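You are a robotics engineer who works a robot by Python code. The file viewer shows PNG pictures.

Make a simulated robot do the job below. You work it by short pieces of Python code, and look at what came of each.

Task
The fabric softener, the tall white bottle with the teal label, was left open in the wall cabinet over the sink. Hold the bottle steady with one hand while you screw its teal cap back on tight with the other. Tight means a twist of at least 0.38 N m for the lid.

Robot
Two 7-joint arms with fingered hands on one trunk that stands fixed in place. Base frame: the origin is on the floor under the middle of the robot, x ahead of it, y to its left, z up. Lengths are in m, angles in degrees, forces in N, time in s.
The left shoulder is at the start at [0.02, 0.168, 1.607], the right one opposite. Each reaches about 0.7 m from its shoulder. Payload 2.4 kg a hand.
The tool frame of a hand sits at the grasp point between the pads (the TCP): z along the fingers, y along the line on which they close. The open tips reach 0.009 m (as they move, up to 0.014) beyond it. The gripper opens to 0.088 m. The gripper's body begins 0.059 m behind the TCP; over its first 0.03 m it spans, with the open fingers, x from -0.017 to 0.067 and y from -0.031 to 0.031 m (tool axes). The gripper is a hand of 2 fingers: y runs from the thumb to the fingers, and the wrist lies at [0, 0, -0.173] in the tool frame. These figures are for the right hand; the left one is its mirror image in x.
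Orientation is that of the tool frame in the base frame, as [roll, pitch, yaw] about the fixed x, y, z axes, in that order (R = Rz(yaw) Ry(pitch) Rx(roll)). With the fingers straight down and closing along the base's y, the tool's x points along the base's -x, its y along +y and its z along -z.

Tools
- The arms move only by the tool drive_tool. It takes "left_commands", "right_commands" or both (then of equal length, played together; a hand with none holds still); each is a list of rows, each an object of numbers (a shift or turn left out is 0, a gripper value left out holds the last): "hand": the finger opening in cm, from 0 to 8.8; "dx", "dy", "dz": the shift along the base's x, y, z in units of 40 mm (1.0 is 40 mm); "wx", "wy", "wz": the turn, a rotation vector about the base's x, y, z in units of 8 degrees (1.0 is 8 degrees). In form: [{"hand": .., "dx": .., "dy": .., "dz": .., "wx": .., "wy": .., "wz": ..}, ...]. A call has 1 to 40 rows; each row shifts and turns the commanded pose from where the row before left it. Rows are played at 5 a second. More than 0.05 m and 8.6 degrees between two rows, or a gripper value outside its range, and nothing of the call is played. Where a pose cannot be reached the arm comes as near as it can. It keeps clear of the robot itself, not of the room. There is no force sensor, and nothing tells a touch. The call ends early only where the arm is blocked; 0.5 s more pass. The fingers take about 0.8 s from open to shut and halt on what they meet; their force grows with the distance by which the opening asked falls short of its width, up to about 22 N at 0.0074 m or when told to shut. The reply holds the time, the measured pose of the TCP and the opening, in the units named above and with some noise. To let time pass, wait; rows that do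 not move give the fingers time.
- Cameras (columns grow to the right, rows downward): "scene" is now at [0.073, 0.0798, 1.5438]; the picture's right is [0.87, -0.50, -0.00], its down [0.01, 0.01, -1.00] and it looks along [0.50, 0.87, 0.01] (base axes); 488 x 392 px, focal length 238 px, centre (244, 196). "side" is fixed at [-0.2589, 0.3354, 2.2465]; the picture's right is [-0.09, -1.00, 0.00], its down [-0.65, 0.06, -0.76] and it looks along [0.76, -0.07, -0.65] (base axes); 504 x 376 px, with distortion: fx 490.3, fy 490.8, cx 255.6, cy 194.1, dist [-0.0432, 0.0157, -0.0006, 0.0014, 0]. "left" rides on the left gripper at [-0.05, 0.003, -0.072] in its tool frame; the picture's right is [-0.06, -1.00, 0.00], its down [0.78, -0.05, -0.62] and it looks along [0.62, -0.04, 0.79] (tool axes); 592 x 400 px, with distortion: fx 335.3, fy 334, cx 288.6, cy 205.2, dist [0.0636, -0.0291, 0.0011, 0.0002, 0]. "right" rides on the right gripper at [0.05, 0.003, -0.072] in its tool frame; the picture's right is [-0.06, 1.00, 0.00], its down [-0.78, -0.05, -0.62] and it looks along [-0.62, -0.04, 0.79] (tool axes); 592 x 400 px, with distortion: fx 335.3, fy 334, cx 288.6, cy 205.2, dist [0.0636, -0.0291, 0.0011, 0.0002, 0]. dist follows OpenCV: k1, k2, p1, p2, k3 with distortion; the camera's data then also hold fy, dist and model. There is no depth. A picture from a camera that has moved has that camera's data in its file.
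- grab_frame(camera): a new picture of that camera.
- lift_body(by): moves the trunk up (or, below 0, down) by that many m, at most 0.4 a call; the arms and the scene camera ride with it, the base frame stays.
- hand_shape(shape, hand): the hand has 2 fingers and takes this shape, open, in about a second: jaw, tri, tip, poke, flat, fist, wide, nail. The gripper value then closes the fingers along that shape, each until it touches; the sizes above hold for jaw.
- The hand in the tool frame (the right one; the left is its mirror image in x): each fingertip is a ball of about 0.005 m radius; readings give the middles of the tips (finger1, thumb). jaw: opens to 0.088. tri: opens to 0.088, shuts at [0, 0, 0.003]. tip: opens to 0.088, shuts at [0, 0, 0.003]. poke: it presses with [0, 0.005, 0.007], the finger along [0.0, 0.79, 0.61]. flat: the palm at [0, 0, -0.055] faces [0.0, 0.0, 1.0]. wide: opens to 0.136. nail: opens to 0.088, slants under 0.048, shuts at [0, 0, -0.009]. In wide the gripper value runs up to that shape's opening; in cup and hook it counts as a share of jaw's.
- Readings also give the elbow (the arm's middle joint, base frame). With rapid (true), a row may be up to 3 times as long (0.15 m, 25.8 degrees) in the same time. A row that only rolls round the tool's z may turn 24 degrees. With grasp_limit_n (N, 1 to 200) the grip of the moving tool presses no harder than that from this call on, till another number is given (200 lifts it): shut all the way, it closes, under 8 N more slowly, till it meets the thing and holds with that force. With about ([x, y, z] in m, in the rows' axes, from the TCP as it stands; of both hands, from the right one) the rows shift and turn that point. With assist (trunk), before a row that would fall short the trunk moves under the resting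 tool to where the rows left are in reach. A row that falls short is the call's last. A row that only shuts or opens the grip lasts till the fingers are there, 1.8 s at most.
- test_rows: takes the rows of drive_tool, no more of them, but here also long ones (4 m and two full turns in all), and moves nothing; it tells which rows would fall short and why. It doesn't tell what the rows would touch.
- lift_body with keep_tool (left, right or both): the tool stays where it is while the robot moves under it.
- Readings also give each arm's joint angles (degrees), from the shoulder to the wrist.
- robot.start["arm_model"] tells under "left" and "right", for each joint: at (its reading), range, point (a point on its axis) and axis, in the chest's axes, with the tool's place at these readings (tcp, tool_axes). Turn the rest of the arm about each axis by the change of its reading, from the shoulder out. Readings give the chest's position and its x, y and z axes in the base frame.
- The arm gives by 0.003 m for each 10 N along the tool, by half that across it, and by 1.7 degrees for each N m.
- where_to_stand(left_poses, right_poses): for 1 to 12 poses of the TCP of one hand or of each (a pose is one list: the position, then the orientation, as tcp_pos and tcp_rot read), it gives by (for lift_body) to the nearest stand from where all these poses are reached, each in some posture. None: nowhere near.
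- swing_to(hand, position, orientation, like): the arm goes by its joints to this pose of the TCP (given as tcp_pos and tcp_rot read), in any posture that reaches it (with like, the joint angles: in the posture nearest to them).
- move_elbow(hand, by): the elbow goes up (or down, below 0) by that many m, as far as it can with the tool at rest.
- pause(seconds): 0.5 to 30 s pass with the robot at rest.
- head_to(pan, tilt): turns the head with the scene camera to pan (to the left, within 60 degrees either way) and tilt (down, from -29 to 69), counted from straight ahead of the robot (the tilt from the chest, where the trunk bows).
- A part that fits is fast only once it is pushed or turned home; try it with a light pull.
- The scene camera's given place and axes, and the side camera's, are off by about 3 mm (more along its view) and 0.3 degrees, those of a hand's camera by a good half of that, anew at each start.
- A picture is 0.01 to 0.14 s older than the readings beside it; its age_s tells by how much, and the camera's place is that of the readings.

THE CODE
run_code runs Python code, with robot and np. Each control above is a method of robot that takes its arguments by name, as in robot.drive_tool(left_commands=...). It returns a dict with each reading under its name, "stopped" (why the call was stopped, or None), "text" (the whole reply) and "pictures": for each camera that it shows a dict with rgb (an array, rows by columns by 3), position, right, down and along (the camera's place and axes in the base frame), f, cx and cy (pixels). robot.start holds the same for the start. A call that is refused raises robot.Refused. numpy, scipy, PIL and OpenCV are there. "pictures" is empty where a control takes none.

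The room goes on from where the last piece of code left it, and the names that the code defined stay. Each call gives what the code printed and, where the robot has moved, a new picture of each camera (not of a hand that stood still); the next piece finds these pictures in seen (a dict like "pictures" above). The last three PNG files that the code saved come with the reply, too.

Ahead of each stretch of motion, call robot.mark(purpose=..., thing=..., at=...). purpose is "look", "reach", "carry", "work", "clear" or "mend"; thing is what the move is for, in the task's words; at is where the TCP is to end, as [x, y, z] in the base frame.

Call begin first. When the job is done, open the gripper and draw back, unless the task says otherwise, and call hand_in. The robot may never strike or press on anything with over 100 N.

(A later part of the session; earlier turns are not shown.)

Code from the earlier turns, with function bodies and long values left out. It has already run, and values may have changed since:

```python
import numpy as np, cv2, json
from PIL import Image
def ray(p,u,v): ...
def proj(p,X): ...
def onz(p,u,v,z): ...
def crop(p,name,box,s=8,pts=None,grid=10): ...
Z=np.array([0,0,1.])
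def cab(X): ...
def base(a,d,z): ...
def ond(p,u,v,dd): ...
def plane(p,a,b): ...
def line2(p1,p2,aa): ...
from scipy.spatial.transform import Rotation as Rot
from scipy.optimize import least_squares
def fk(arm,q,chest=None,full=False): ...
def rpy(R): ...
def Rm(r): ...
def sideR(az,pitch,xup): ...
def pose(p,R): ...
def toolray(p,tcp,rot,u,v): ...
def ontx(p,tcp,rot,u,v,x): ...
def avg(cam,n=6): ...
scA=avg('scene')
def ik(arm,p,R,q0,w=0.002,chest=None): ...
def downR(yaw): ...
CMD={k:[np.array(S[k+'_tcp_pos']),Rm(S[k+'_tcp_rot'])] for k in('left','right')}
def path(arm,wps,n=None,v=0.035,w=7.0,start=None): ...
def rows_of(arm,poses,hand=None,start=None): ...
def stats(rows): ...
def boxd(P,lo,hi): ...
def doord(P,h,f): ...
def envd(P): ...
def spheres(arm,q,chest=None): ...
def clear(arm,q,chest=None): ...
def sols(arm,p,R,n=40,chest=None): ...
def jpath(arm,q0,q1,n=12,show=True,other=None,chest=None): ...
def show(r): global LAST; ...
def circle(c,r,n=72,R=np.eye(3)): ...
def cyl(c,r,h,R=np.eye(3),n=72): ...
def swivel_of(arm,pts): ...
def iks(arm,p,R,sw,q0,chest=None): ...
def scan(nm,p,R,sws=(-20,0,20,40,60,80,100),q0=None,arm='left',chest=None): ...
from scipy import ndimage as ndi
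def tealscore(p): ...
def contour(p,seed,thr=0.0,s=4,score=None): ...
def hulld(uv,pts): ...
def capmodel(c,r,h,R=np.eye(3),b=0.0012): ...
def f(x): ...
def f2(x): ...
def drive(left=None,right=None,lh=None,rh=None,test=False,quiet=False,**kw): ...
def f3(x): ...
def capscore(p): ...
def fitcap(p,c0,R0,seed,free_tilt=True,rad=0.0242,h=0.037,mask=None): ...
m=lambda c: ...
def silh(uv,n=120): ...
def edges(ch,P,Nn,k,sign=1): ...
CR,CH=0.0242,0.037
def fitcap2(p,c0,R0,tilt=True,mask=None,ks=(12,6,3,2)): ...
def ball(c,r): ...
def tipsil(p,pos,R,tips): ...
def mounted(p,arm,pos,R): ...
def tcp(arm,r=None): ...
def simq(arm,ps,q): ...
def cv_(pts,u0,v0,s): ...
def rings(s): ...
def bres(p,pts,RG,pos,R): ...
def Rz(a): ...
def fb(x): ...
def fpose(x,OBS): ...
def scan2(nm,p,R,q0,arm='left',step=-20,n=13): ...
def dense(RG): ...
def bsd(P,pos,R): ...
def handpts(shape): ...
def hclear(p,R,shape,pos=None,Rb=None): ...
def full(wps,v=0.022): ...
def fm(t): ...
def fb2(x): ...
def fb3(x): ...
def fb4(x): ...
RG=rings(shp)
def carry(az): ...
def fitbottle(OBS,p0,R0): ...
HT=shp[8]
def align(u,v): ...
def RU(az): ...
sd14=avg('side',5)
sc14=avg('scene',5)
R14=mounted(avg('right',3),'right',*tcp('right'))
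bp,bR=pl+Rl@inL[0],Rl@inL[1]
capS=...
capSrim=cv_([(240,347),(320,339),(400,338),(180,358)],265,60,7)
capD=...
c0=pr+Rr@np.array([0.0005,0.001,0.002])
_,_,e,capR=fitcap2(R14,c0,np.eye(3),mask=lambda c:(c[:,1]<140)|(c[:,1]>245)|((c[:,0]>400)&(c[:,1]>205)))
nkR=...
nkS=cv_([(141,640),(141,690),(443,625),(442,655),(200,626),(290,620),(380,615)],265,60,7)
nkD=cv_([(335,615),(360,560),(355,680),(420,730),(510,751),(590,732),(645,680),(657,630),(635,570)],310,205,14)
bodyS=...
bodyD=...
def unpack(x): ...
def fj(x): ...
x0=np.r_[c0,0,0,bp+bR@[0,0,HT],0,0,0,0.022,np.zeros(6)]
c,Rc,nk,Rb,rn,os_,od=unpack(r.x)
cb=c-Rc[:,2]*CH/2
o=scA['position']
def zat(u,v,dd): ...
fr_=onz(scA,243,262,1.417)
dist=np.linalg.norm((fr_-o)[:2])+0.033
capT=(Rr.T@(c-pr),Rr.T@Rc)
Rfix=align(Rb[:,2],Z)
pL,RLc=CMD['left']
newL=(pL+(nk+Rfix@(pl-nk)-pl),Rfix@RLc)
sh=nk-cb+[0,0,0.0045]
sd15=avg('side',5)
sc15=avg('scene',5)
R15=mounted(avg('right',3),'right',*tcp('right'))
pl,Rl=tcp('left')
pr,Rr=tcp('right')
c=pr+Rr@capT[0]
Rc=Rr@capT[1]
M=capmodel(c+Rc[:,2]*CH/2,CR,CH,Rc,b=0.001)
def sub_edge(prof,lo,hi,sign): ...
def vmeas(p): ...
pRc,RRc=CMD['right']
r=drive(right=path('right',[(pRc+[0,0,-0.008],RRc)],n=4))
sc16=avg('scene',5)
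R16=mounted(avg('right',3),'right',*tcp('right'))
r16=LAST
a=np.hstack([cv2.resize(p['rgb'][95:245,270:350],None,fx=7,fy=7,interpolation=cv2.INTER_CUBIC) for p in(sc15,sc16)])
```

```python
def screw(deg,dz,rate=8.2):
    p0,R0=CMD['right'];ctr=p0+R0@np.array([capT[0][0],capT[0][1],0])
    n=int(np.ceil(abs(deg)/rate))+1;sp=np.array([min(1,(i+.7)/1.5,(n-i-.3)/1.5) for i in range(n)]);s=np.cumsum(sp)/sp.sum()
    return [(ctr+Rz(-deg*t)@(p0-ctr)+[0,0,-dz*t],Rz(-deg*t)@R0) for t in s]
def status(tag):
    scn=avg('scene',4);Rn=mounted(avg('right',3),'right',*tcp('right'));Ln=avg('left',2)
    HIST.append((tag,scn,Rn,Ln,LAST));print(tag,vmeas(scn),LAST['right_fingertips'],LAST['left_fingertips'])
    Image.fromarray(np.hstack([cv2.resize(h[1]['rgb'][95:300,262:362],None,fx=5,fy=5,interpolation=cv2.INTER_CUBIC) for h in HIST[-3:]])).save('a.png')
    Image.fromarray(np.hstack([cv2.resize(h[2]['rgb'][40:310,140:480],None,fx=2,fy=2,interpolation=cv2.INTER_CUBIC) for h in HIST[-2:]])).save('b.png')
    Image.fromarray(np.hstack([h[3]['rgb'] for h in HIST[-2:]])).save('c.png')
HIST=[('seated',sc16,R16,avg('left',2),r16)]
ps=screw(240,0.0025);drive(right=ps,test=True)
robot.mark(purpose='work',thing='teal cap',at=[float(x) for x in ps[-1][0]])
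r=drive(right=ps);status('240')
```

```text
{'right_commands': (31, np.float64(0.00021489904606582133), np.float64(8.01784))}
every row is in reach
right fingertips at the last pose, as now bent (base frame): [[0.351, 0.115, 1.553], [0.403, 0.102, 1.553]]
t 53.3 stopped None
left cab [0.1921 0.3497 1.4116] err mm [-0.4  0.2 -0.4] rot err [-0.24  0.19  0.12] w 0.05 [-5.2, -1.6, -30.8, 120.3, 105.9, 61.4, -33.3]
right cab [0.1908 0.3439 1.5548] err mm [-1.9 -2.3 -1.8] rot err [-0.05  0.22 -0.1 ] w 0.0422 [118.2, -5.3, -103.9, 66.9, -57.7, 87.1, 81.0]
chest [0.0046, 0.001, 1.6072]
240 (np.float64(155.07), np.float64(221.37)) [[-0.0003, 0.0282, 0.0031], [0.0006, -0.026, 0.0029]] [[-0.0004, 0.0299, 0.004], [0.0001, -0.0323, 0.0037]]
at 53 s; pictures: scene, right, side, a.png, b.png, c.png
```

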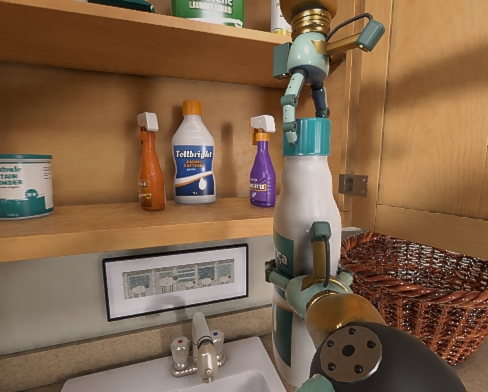

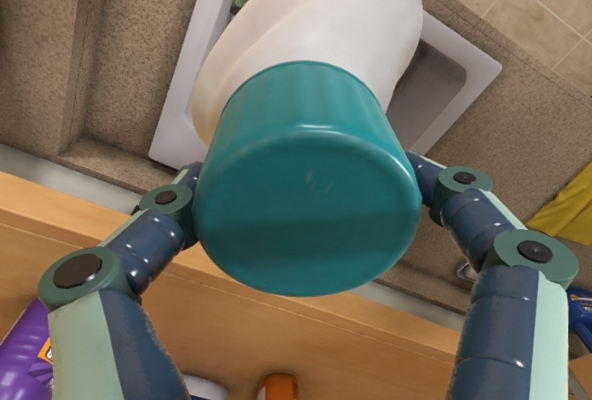

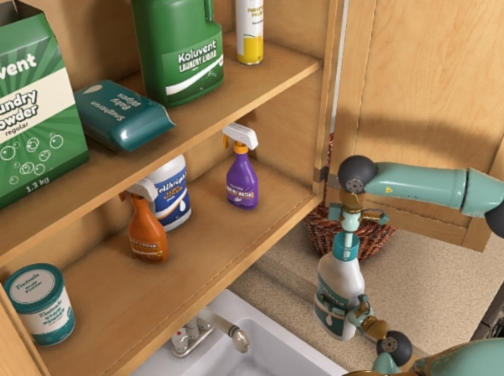

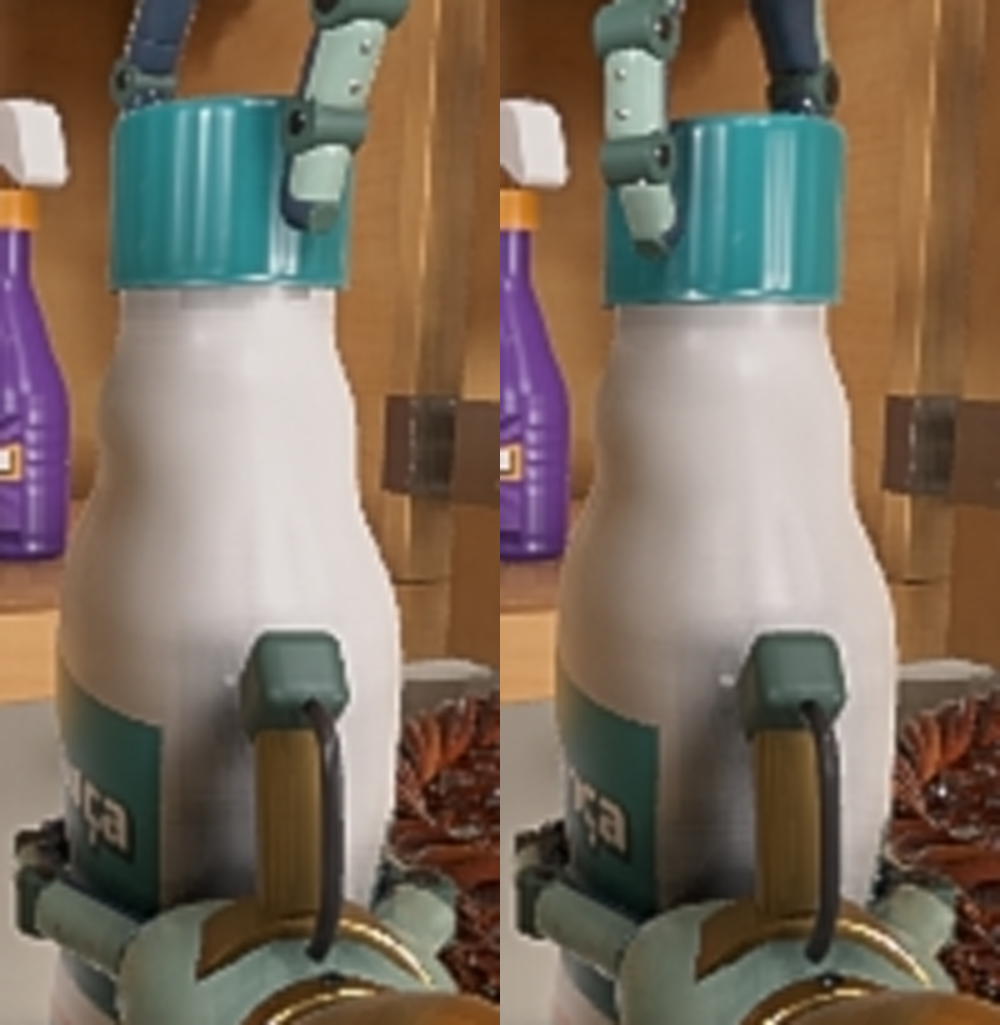

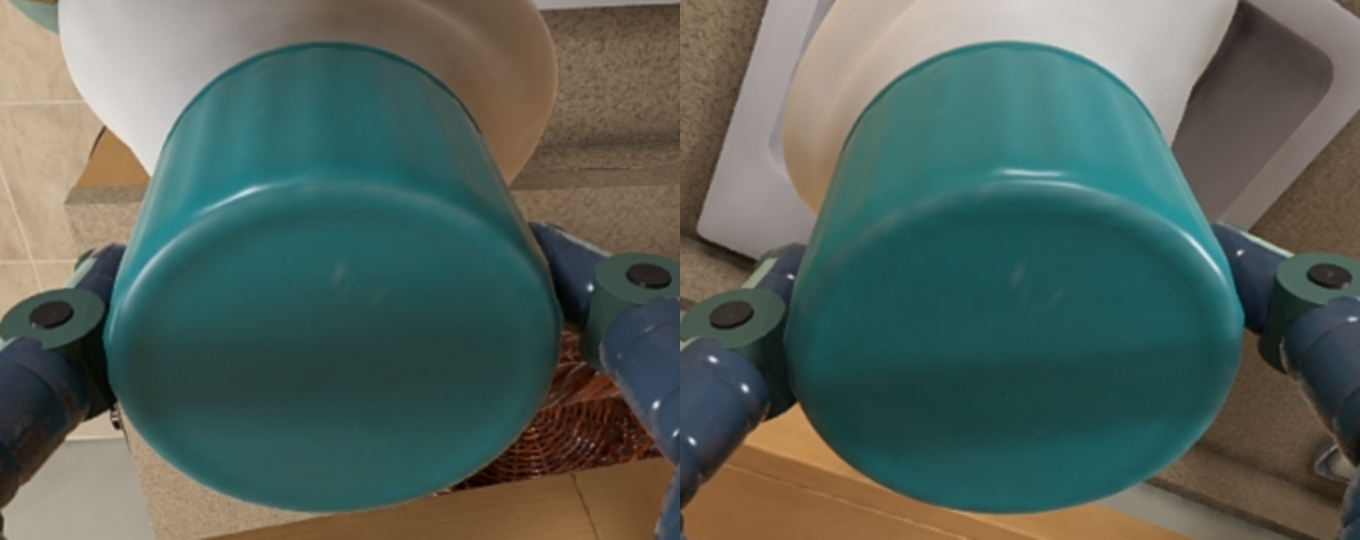

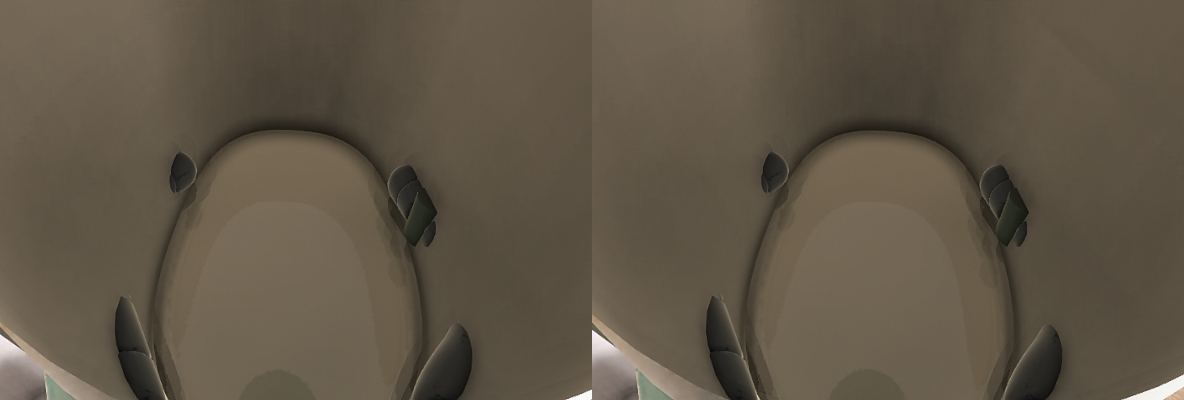

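```python
ps=screw(80,0.0006,rate=7);drive(right=ps,test=True)
r=drive(right=ps);status('320')
```

```text
{'right_commands': (13, np.float64(0.00017307062142374134), np.float64(6.70392))}
every row is in reach
right fingertips at the last pose, as now bent (base frame): [[0.379, 0.135, 1.551], [0.376, 0.081, 1.552]]
t 56.4 stopped None
left cab [0.1903 0.3484 1.4129] err mm [-2.6  0.5  0.9] rot err [-0.23 -1.36 -0.47] w 0.0491 [-5.6, -0.9, -31.1, 120.3, 104.4, 60.6, -31.1]
right cab [0.1926 0.3431 1.5554] err mm [-0.3 -2.6 -0.6] rot err [-0.02 -0.3   0.1 ] w 0.032 [125.2, -7.3, -114.6, 67.7, -46.7, 80.7, 156.4]
chest [0.0045, 0.0011, 1.6072]
320 (np.float64(157.76), np.float64(223.38)) [[0.0004, 0.0195, 0.0021], [0.0002, -0.021, 0.0018]] [[-0.0003, 0.0288, 0.0044], [-0.0007, -0.0336, 0.0028]]
at 56 s; pictures: scene, right, left, side, a.png, b.png, c.png
```

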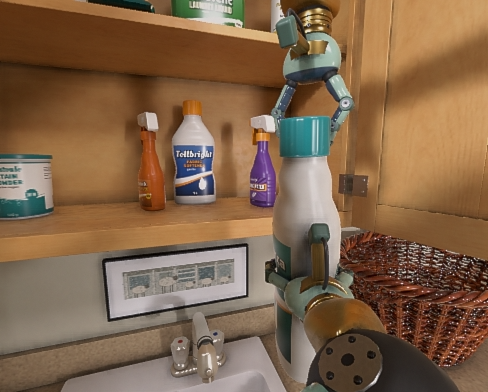

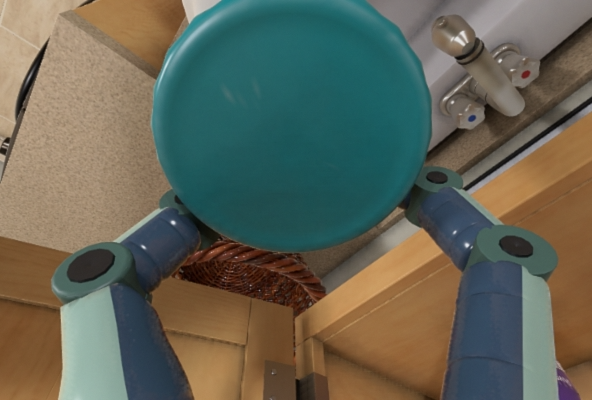

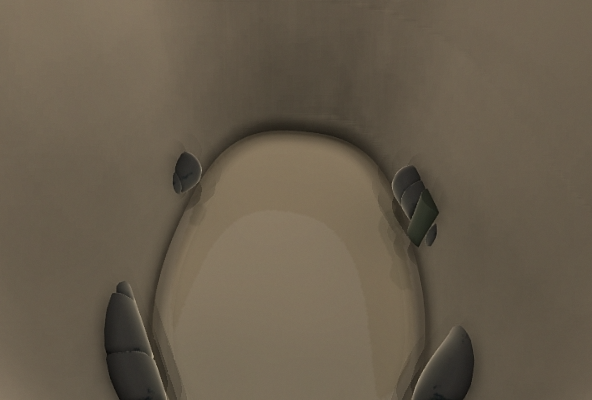

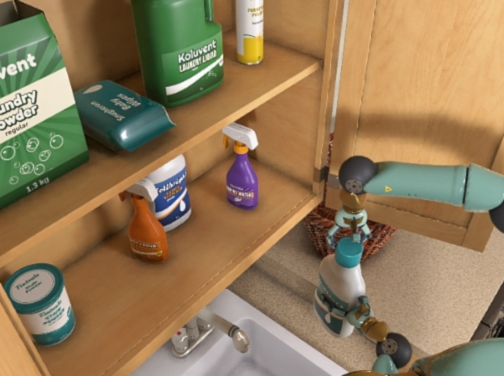

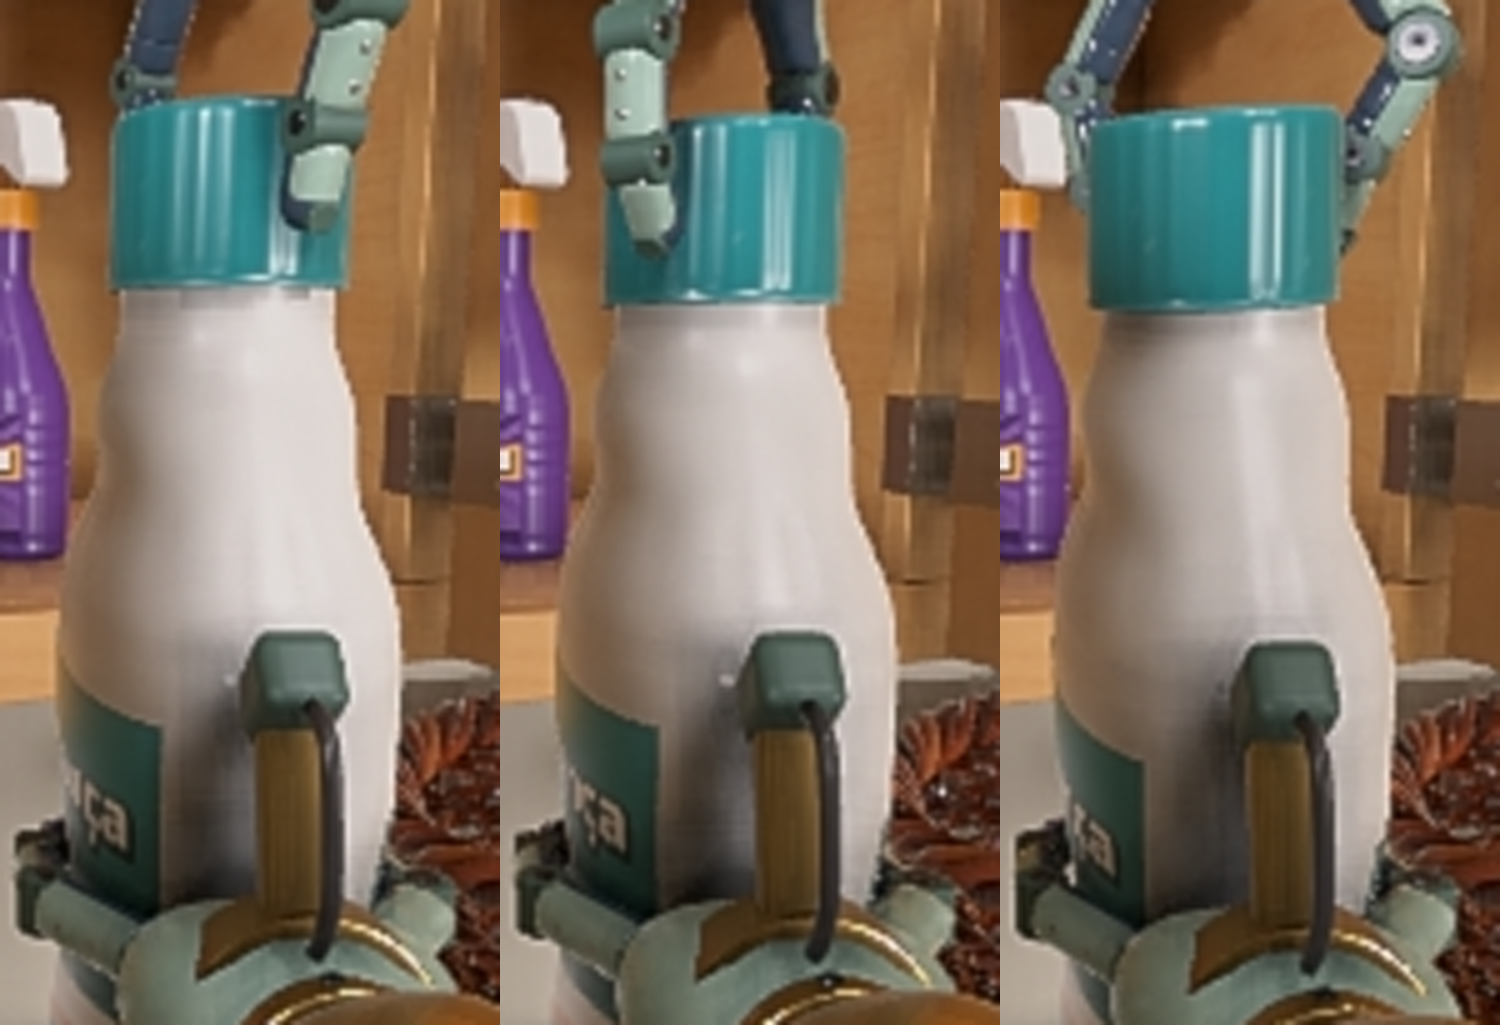

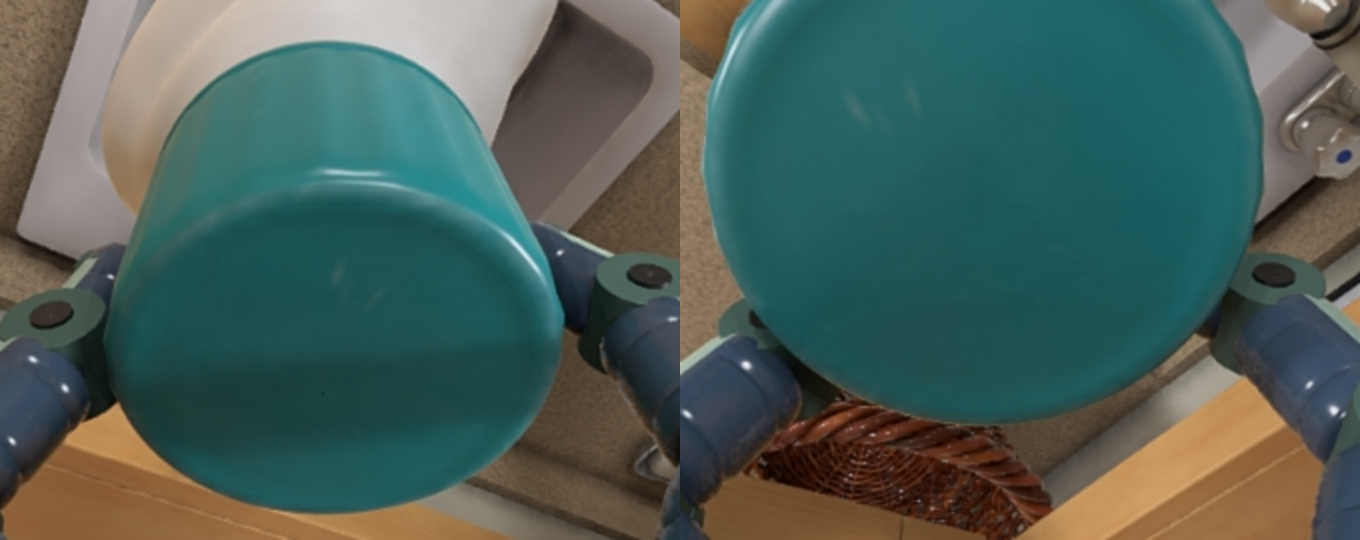

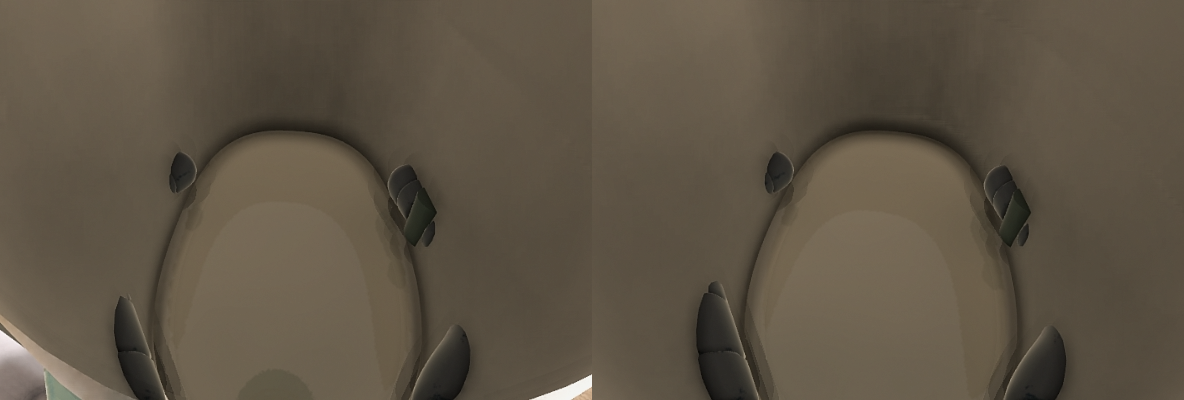

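```python
robot.mark(purpose='mend',thing='teal cap',at=[float(x) for x in CMD['right'][0]])
r=drive(right=[tuple(CMD['right'])]*3,rh=[4.5,6.0,7.2]);status('open')
sd17=avg('side',5);sc17=HIST[-1][1];R17=HIST[-1][2]
pr,Rr=tcp('right');pl,Rl=tcp('left')
c,Rc,e,E=fitcap2(R17,pr+Rr@np.array([0.008,0,0.002]),np.eye(3),ks=(40,25,12,6,3,2));print(c,Rc[:,2],e,'in tool',Rr.T@(c-pr))
crop(R17,'c.png',(100,0,500,300),3,grid=20,pts=proj(R17,capmodel(c+Rc[:,2]*CH/2,CR,CH,Rc,b=0.001)))
```

```text
t 58.6 stopped None
left cab [0.1923 0.3499 1.4114] err mm [-0.1  0.2 -0.6] rot err [-0.17  0.21 -0.08] w 0.0493 [-5.1, -1.7, -30.7, 120.3, 105.9, 61.5, -33.5]
right cab [0.1911 0.3408 1.5547] err mm [-3.  -3.2 -1.3] rot err [-0.11 -0.09 -0.1 ] w 0.0717 [125.2, -7.3, -114.6, 68.0, -46.6, 80.5, 156.8]
chest [0.0046, 0.001, 1.6072]
open (np.float64(156.35), np.float64(220.97)) [[0.0, 0.0417, 0.0038], [-0.0001, -0.042, 0.0025]] [[-0.0003, 0.0288, 0.0044], [0.0001, -0.0322, 0.0028]]
[0.3709 0.1053 1.5553] [-0.0077 -0.0121  0.9999] 0.5170568751802591 in tool [ 0.0051 -0.0008 -0.0006]
at 59 s; pictures: scene, right, left, side, a.png, b.png, c.png
```

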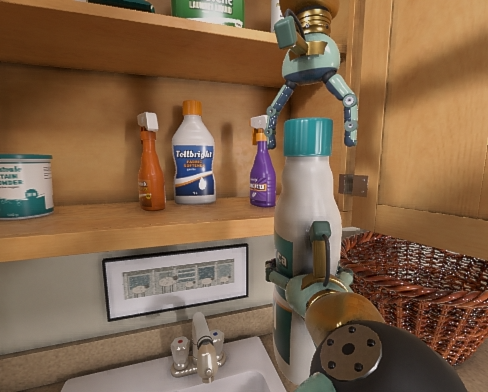

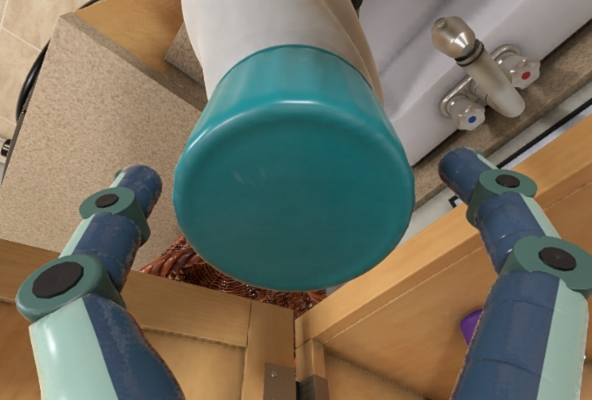

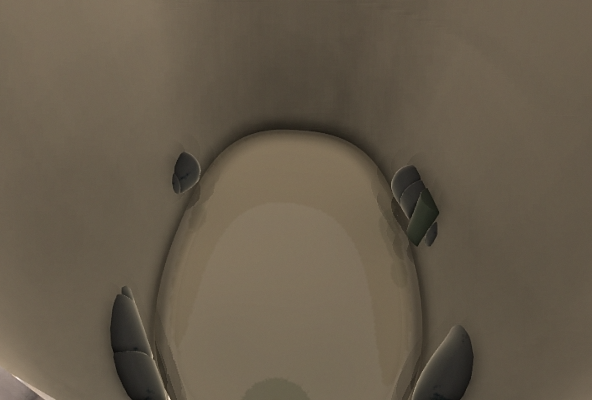

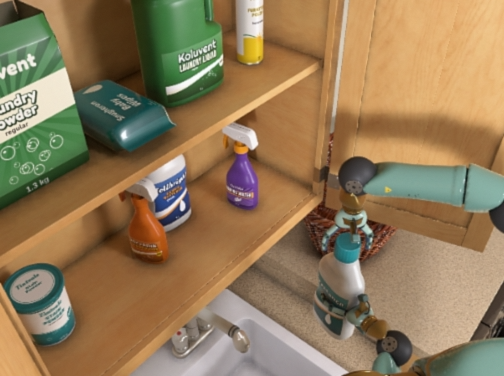

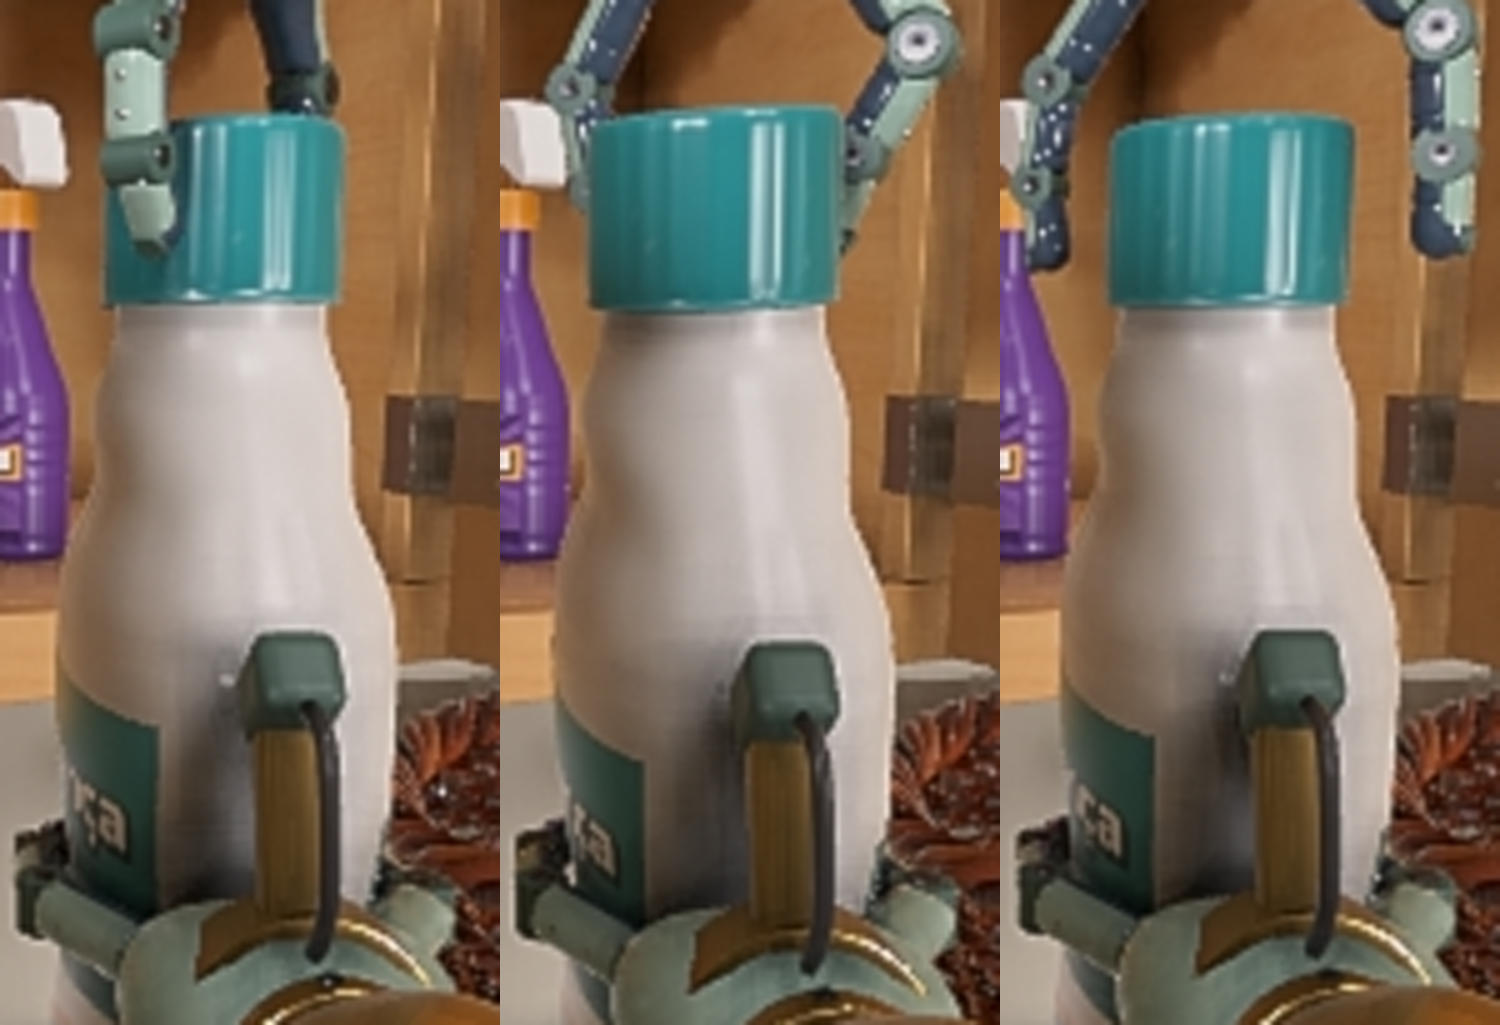

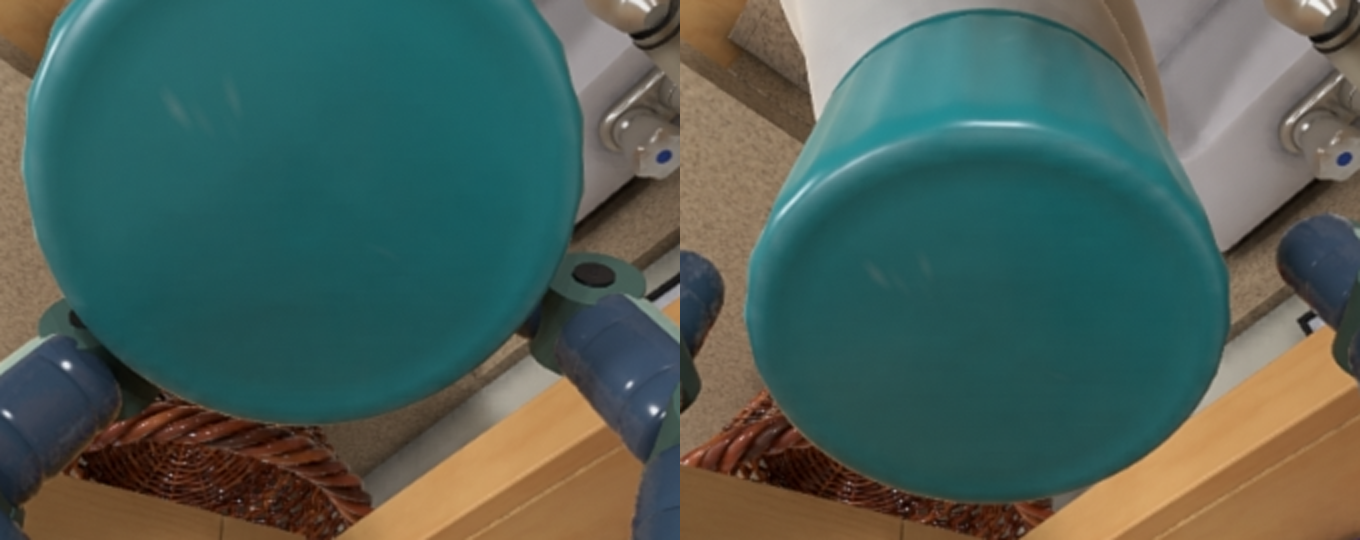

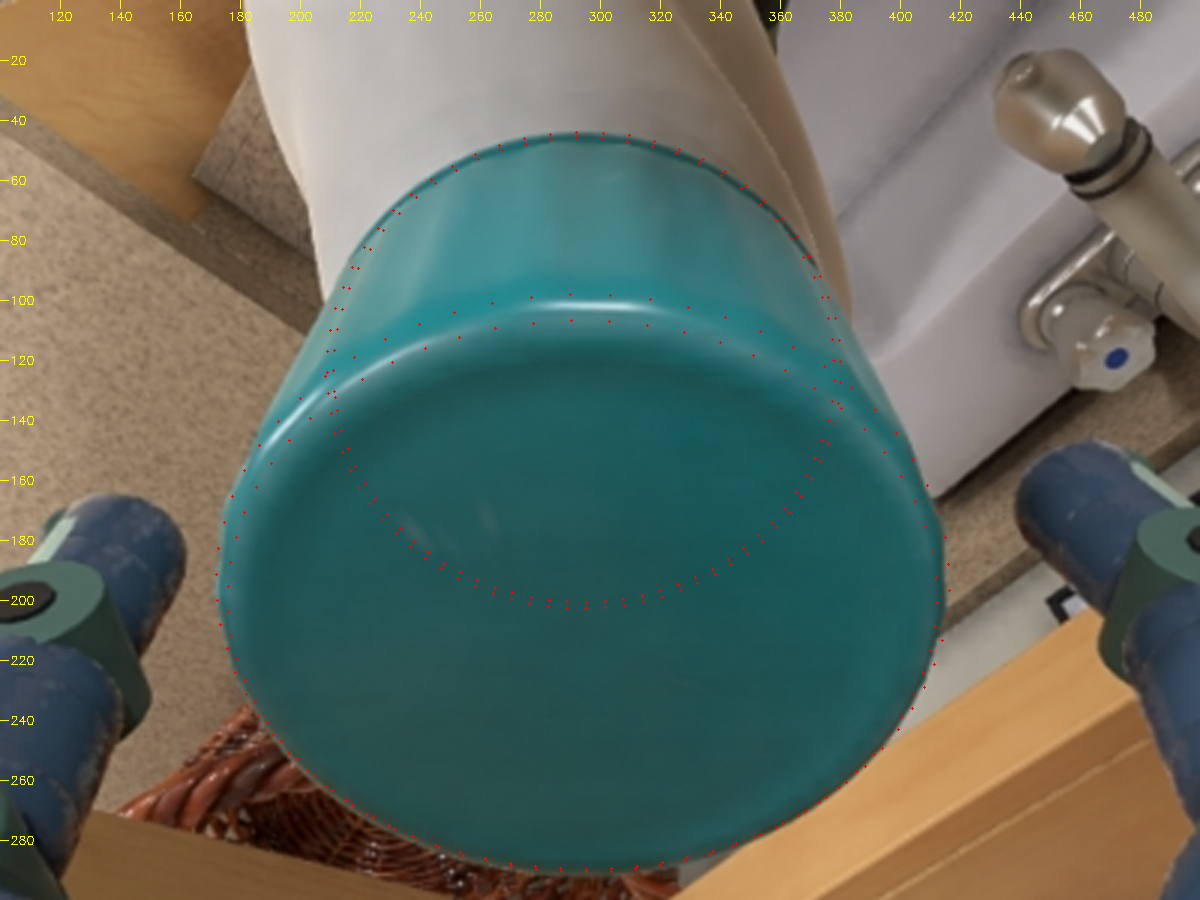

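```python
pRc,RRc=CMD['right'];sh=c-pr+[0,0,0.0015];print(sh)
ps=[(pRc+sh*t,Rz(a)@RRc) for t,a in((.25,3),(.7,11),(1,19),(1,39),(1,61),(1,83),(1,104),(1,120),(1,125))]
drive(right=ps,test=True)
robot.mark(purpose='reach',thing='teal cap',at=[float(x) for x in pr+sh])
r=drive(right=ps,rh=[7.2,7.2,7.2,7.2,7.0,6.7,6.4,6.1,6.0]);status('rewound')
R18=HIST[-1][2];pr,Rr=tcp('right')
c,Rc,e,E=fitcap2(R18,c,np.eye(3),ks=(20,12,6,3,2));print(c,Rc[:,2],e,'in tool',Rr.T@(c-pr))
crop(R18,'c.png',(100,0,500,320),3,grid=20,pts=np.vstack([proj(R18,capmodel(c+Rc[:,2]*CH/2,CR,CH,Rc,b=0.001)),tipsil(R18,pr,Rr,LAST['right_fingertips'])]))
```

```text
[-0.0052 -0.0005  0.0021]
{'right_commands': (9, np.float64(0.0025314393060075525), np.float64(22.0))}
every row is in reach
right fingertips at the last pose, as now bent (base frame): [[0.337, 0.085, 1.552], [0.408, 0.128, 1.554]]
t 60.8 stopped None
left cab [0.1923 0.3499 1.4114] err mm [-0.1  0.1 -0.6] rot err [-0.16  0.21 -0.08] w 0.0493 [-5.1, -1.7, -30.7, 120.4, 106.0, 61.5, -33.6]
right cab [0.1881 0.338  1.5562] err mm [-1.9 -2.5 -1.9] rot err [ 0.14 -0.03 -0.  ] w 0.0594 [115.0, -3.5, -97.8, 69.6, -63.5, 90.1, 39.5]
chest [0.005, 0.0012, 1.6054]
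rewound (np.float64(155.62), np.float64(219.97)) [[0.0, 0.0347, 0.0039], [0.0, -0.0347, 0.003]] [[-0.0003, 0.0288, 0.0044], [0.0005, -0.0331, 0.0032]]
[0.3726 0.1043 1.5549] [-0.0422 -0.0123  0.999 ] 0.42469511403039917 in tool [0.0018 0.0004 0.0013]
at 61 s; pictures: scene, right, side, a.png, b.png, c.png
```

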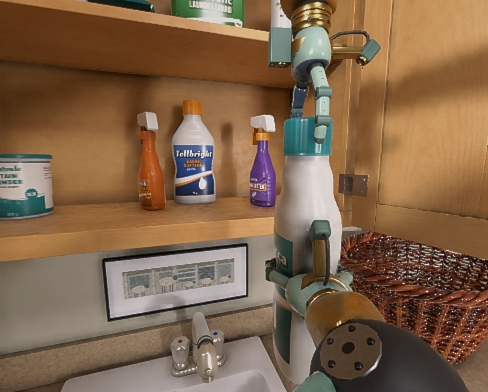

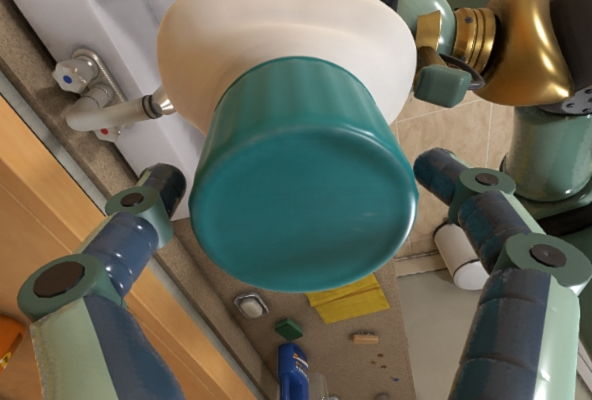

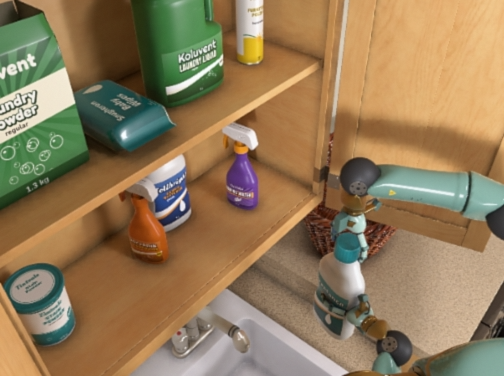

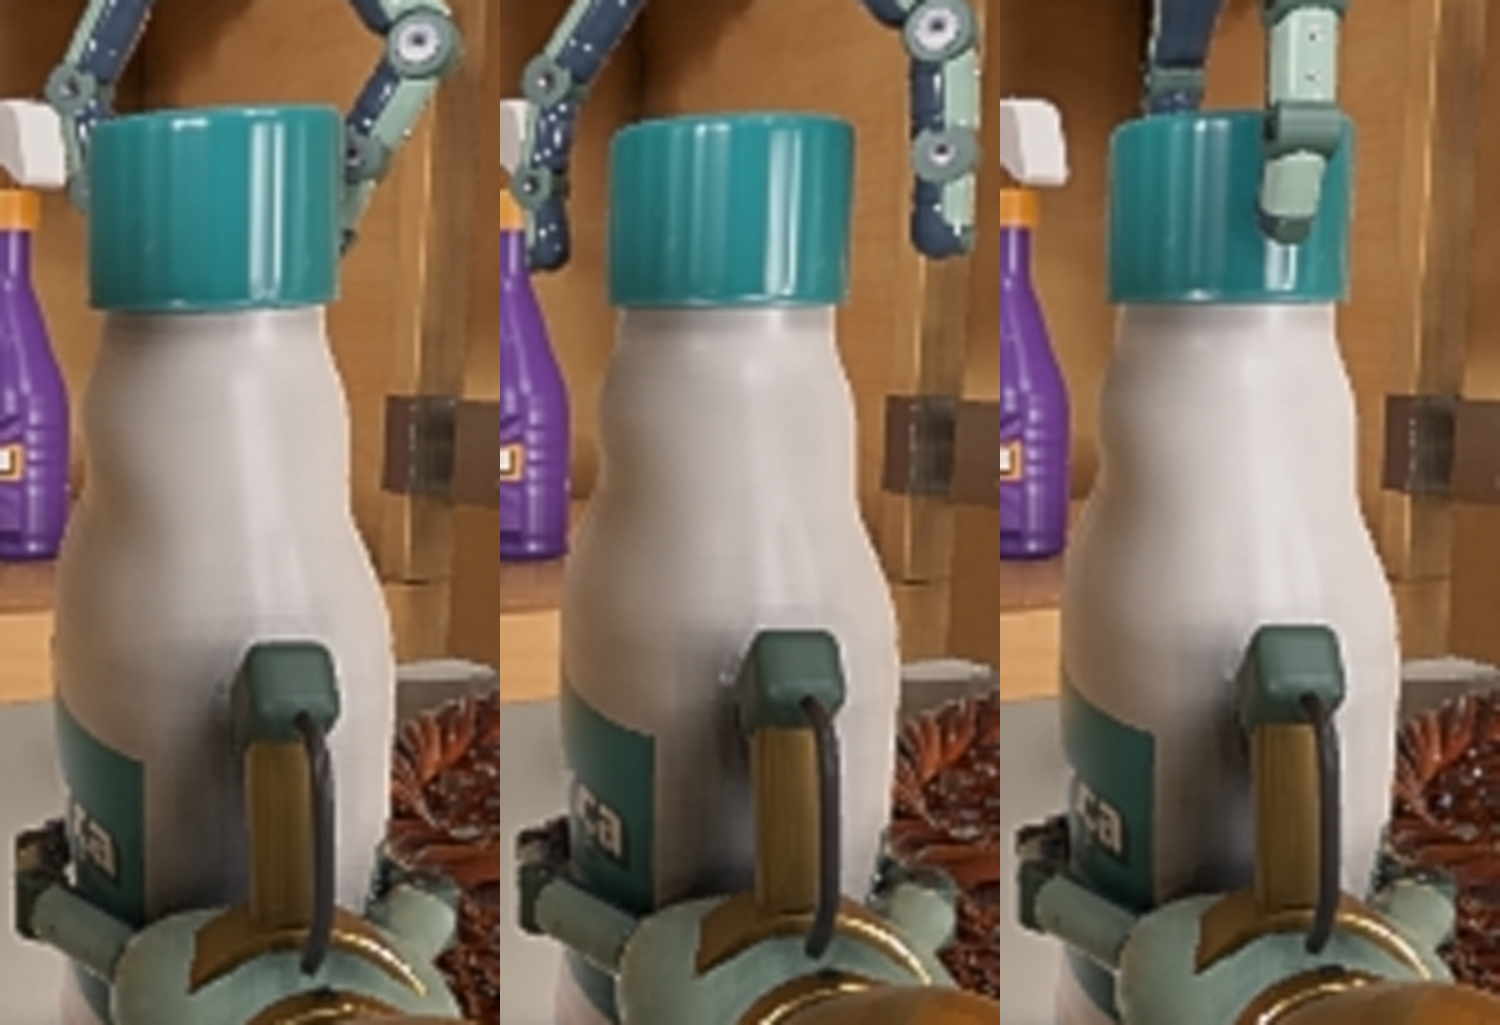

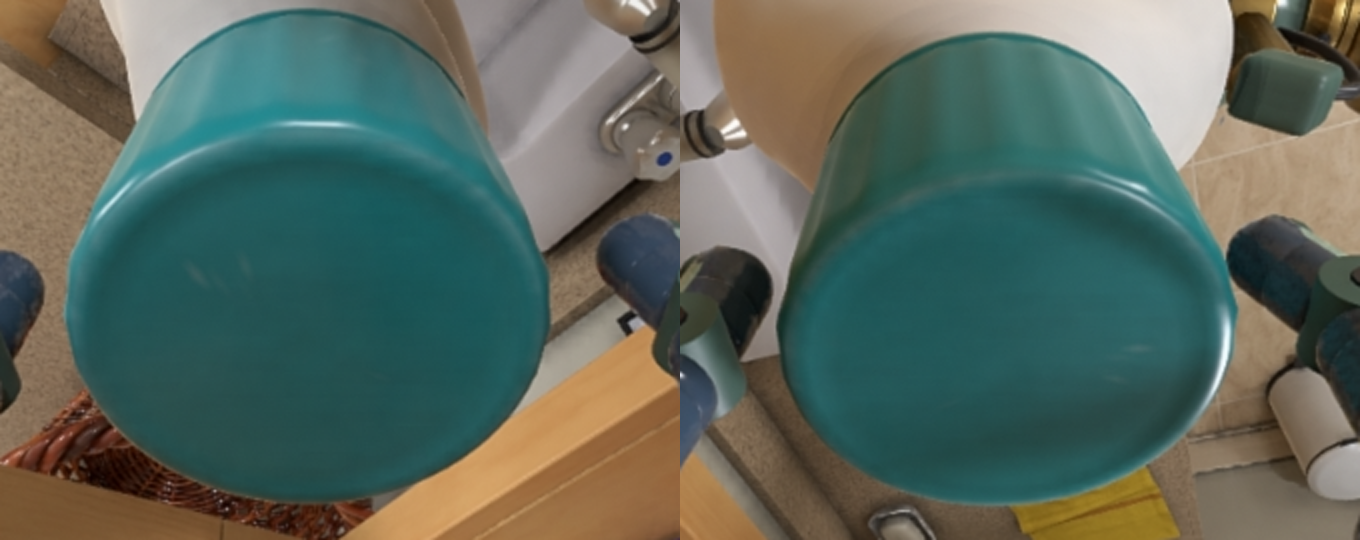

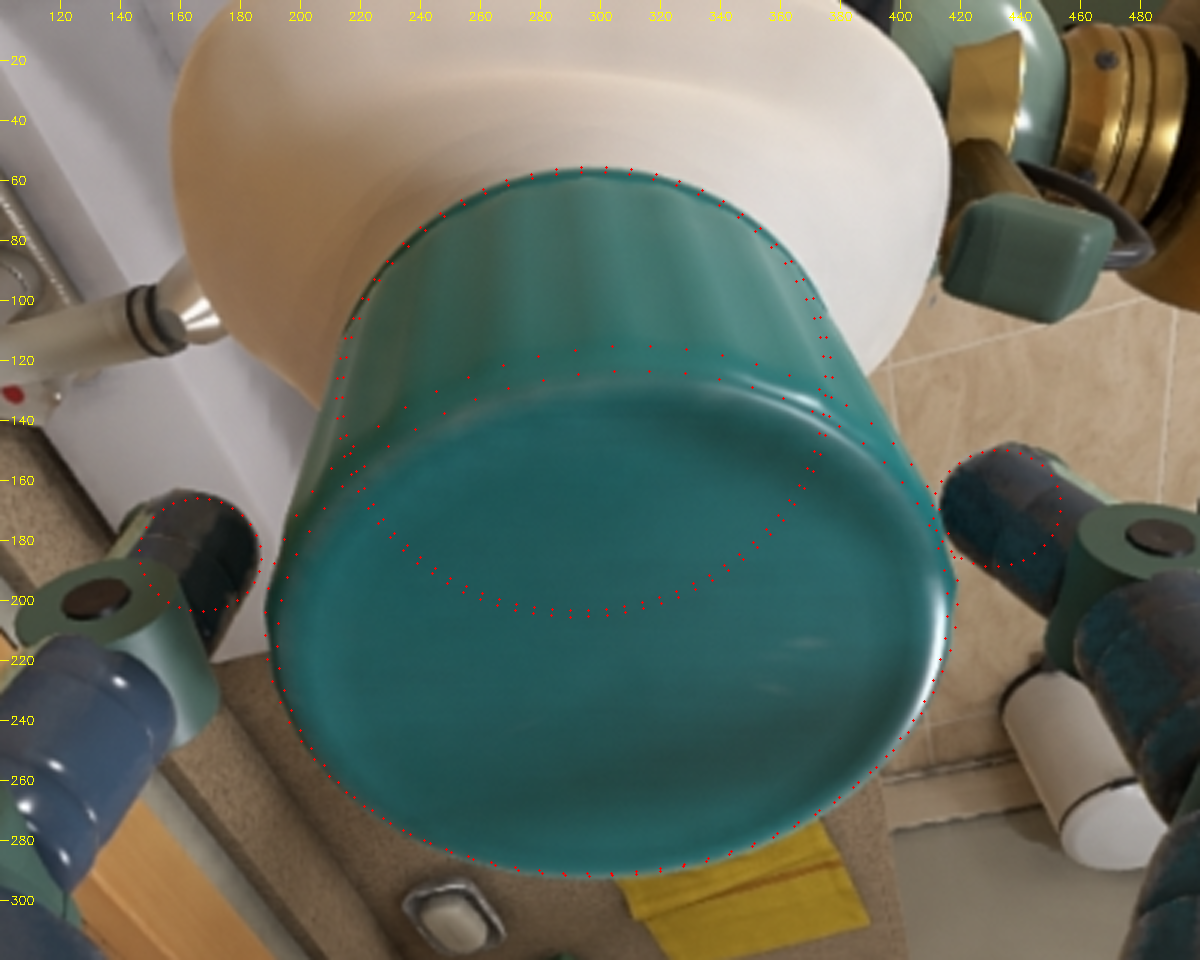

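```python
pRc,RRc=CMD['right']
robot.mark(purpose='work',thing='teal cap',at=[float(x) for x in pr])
r=drive(right=[(pRc+Rr@np.array([0.0008,0,0]),RRc)],rh=0,grasp_limit_n=200);status('regrip')
capT=(np.array([0.0002,0.0008,0.001]),np.eye(3))
def yawerr(arm):
    return np.degrees(Rot.from_matrix(tcp(arm)[1]@CMD[arm][1].T).as_rotvec())[2]
base_y=(yawerr('left'),yawerr('right'))
def twist(d,n=3):
    p0,R0=CMD['right'];ctr=p0+R0@np.array([capT[0][0],capT[0][1],0])
    ps=[(ctr+Rz(-d*t)@(p0-ctr),Rz(-d*t)@R0) for t in np.linspace(0,1,n+1)[1:]]
    r=drive(right=ps);print('twist by left %.2f, by right %.2f N m'%((base_y[0]-yawerr('left'))/1.7,(yawerr('right')-base_y[1])/1.7))
twist(6);status('tw6')
```

```text
t 62.1 stopped None
left cab [0.1924 0.3499 1.4115] err mm [ 0.   0.1 -0.5] rot err [-0.14  0.33  0.01] w 0.0493 [-5.1, -1.7, -30.7, 120.4, 106.0, 61.5, -33.8]
right cab [0.1889 0.338  1.5567] err mm [-1.8 -2.4 -1.4] rot err [ 0.28 -0.06 -0.2 ] w 0.0428 [115.1, -3.2, -97.8, 70.1, -63.5, 90.0, 39.8]
chest [0.005, 0.0011, 1.6054]
regrip (np.float64(155.18), np.float64(219.75)) [[0.0004, 0.026, 0.003], [-0.0005, -0.0287, 0.0031]] [[-0.0003, 0.0288, 0.0044], [0.0005, -0.0331, 0.0032]]
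t 63.0 stopped None
left cab [0.1925 0.3495 1.4114] err mm [-0.2 -0.3 -0.6] rot err [-0.12  0.23 -0.49] w 0.0495 [-5.2, -1.4, -30.7, 120.7, 106.4, 61.1, -33.8]
right cab [0.1891 0.3377 1.5562] err mm [-1.9 -2.7 -1.9] rot err [ 0.36 -0.05  0.4 ] w 0.0414 [115.4, -3.2, -98.4, 70.2, -63.0, 89.7, 45.1]
chest [0.005, 0.0011, 1.6054]
twist by left 0.29, by right 0.35 N m
tw6 (np.float64(155.64), np.float64(220.11)) [[0.0004, 0.026, 0.003], [-0.0003, -0.0273, 0.0037]] [[-0.0003, 0.0288, 0.0044], [0.0005, -0.0331, 0.0032]]
at 63 s; pictures: scene, right, side, a.png, b.png, c.png
```

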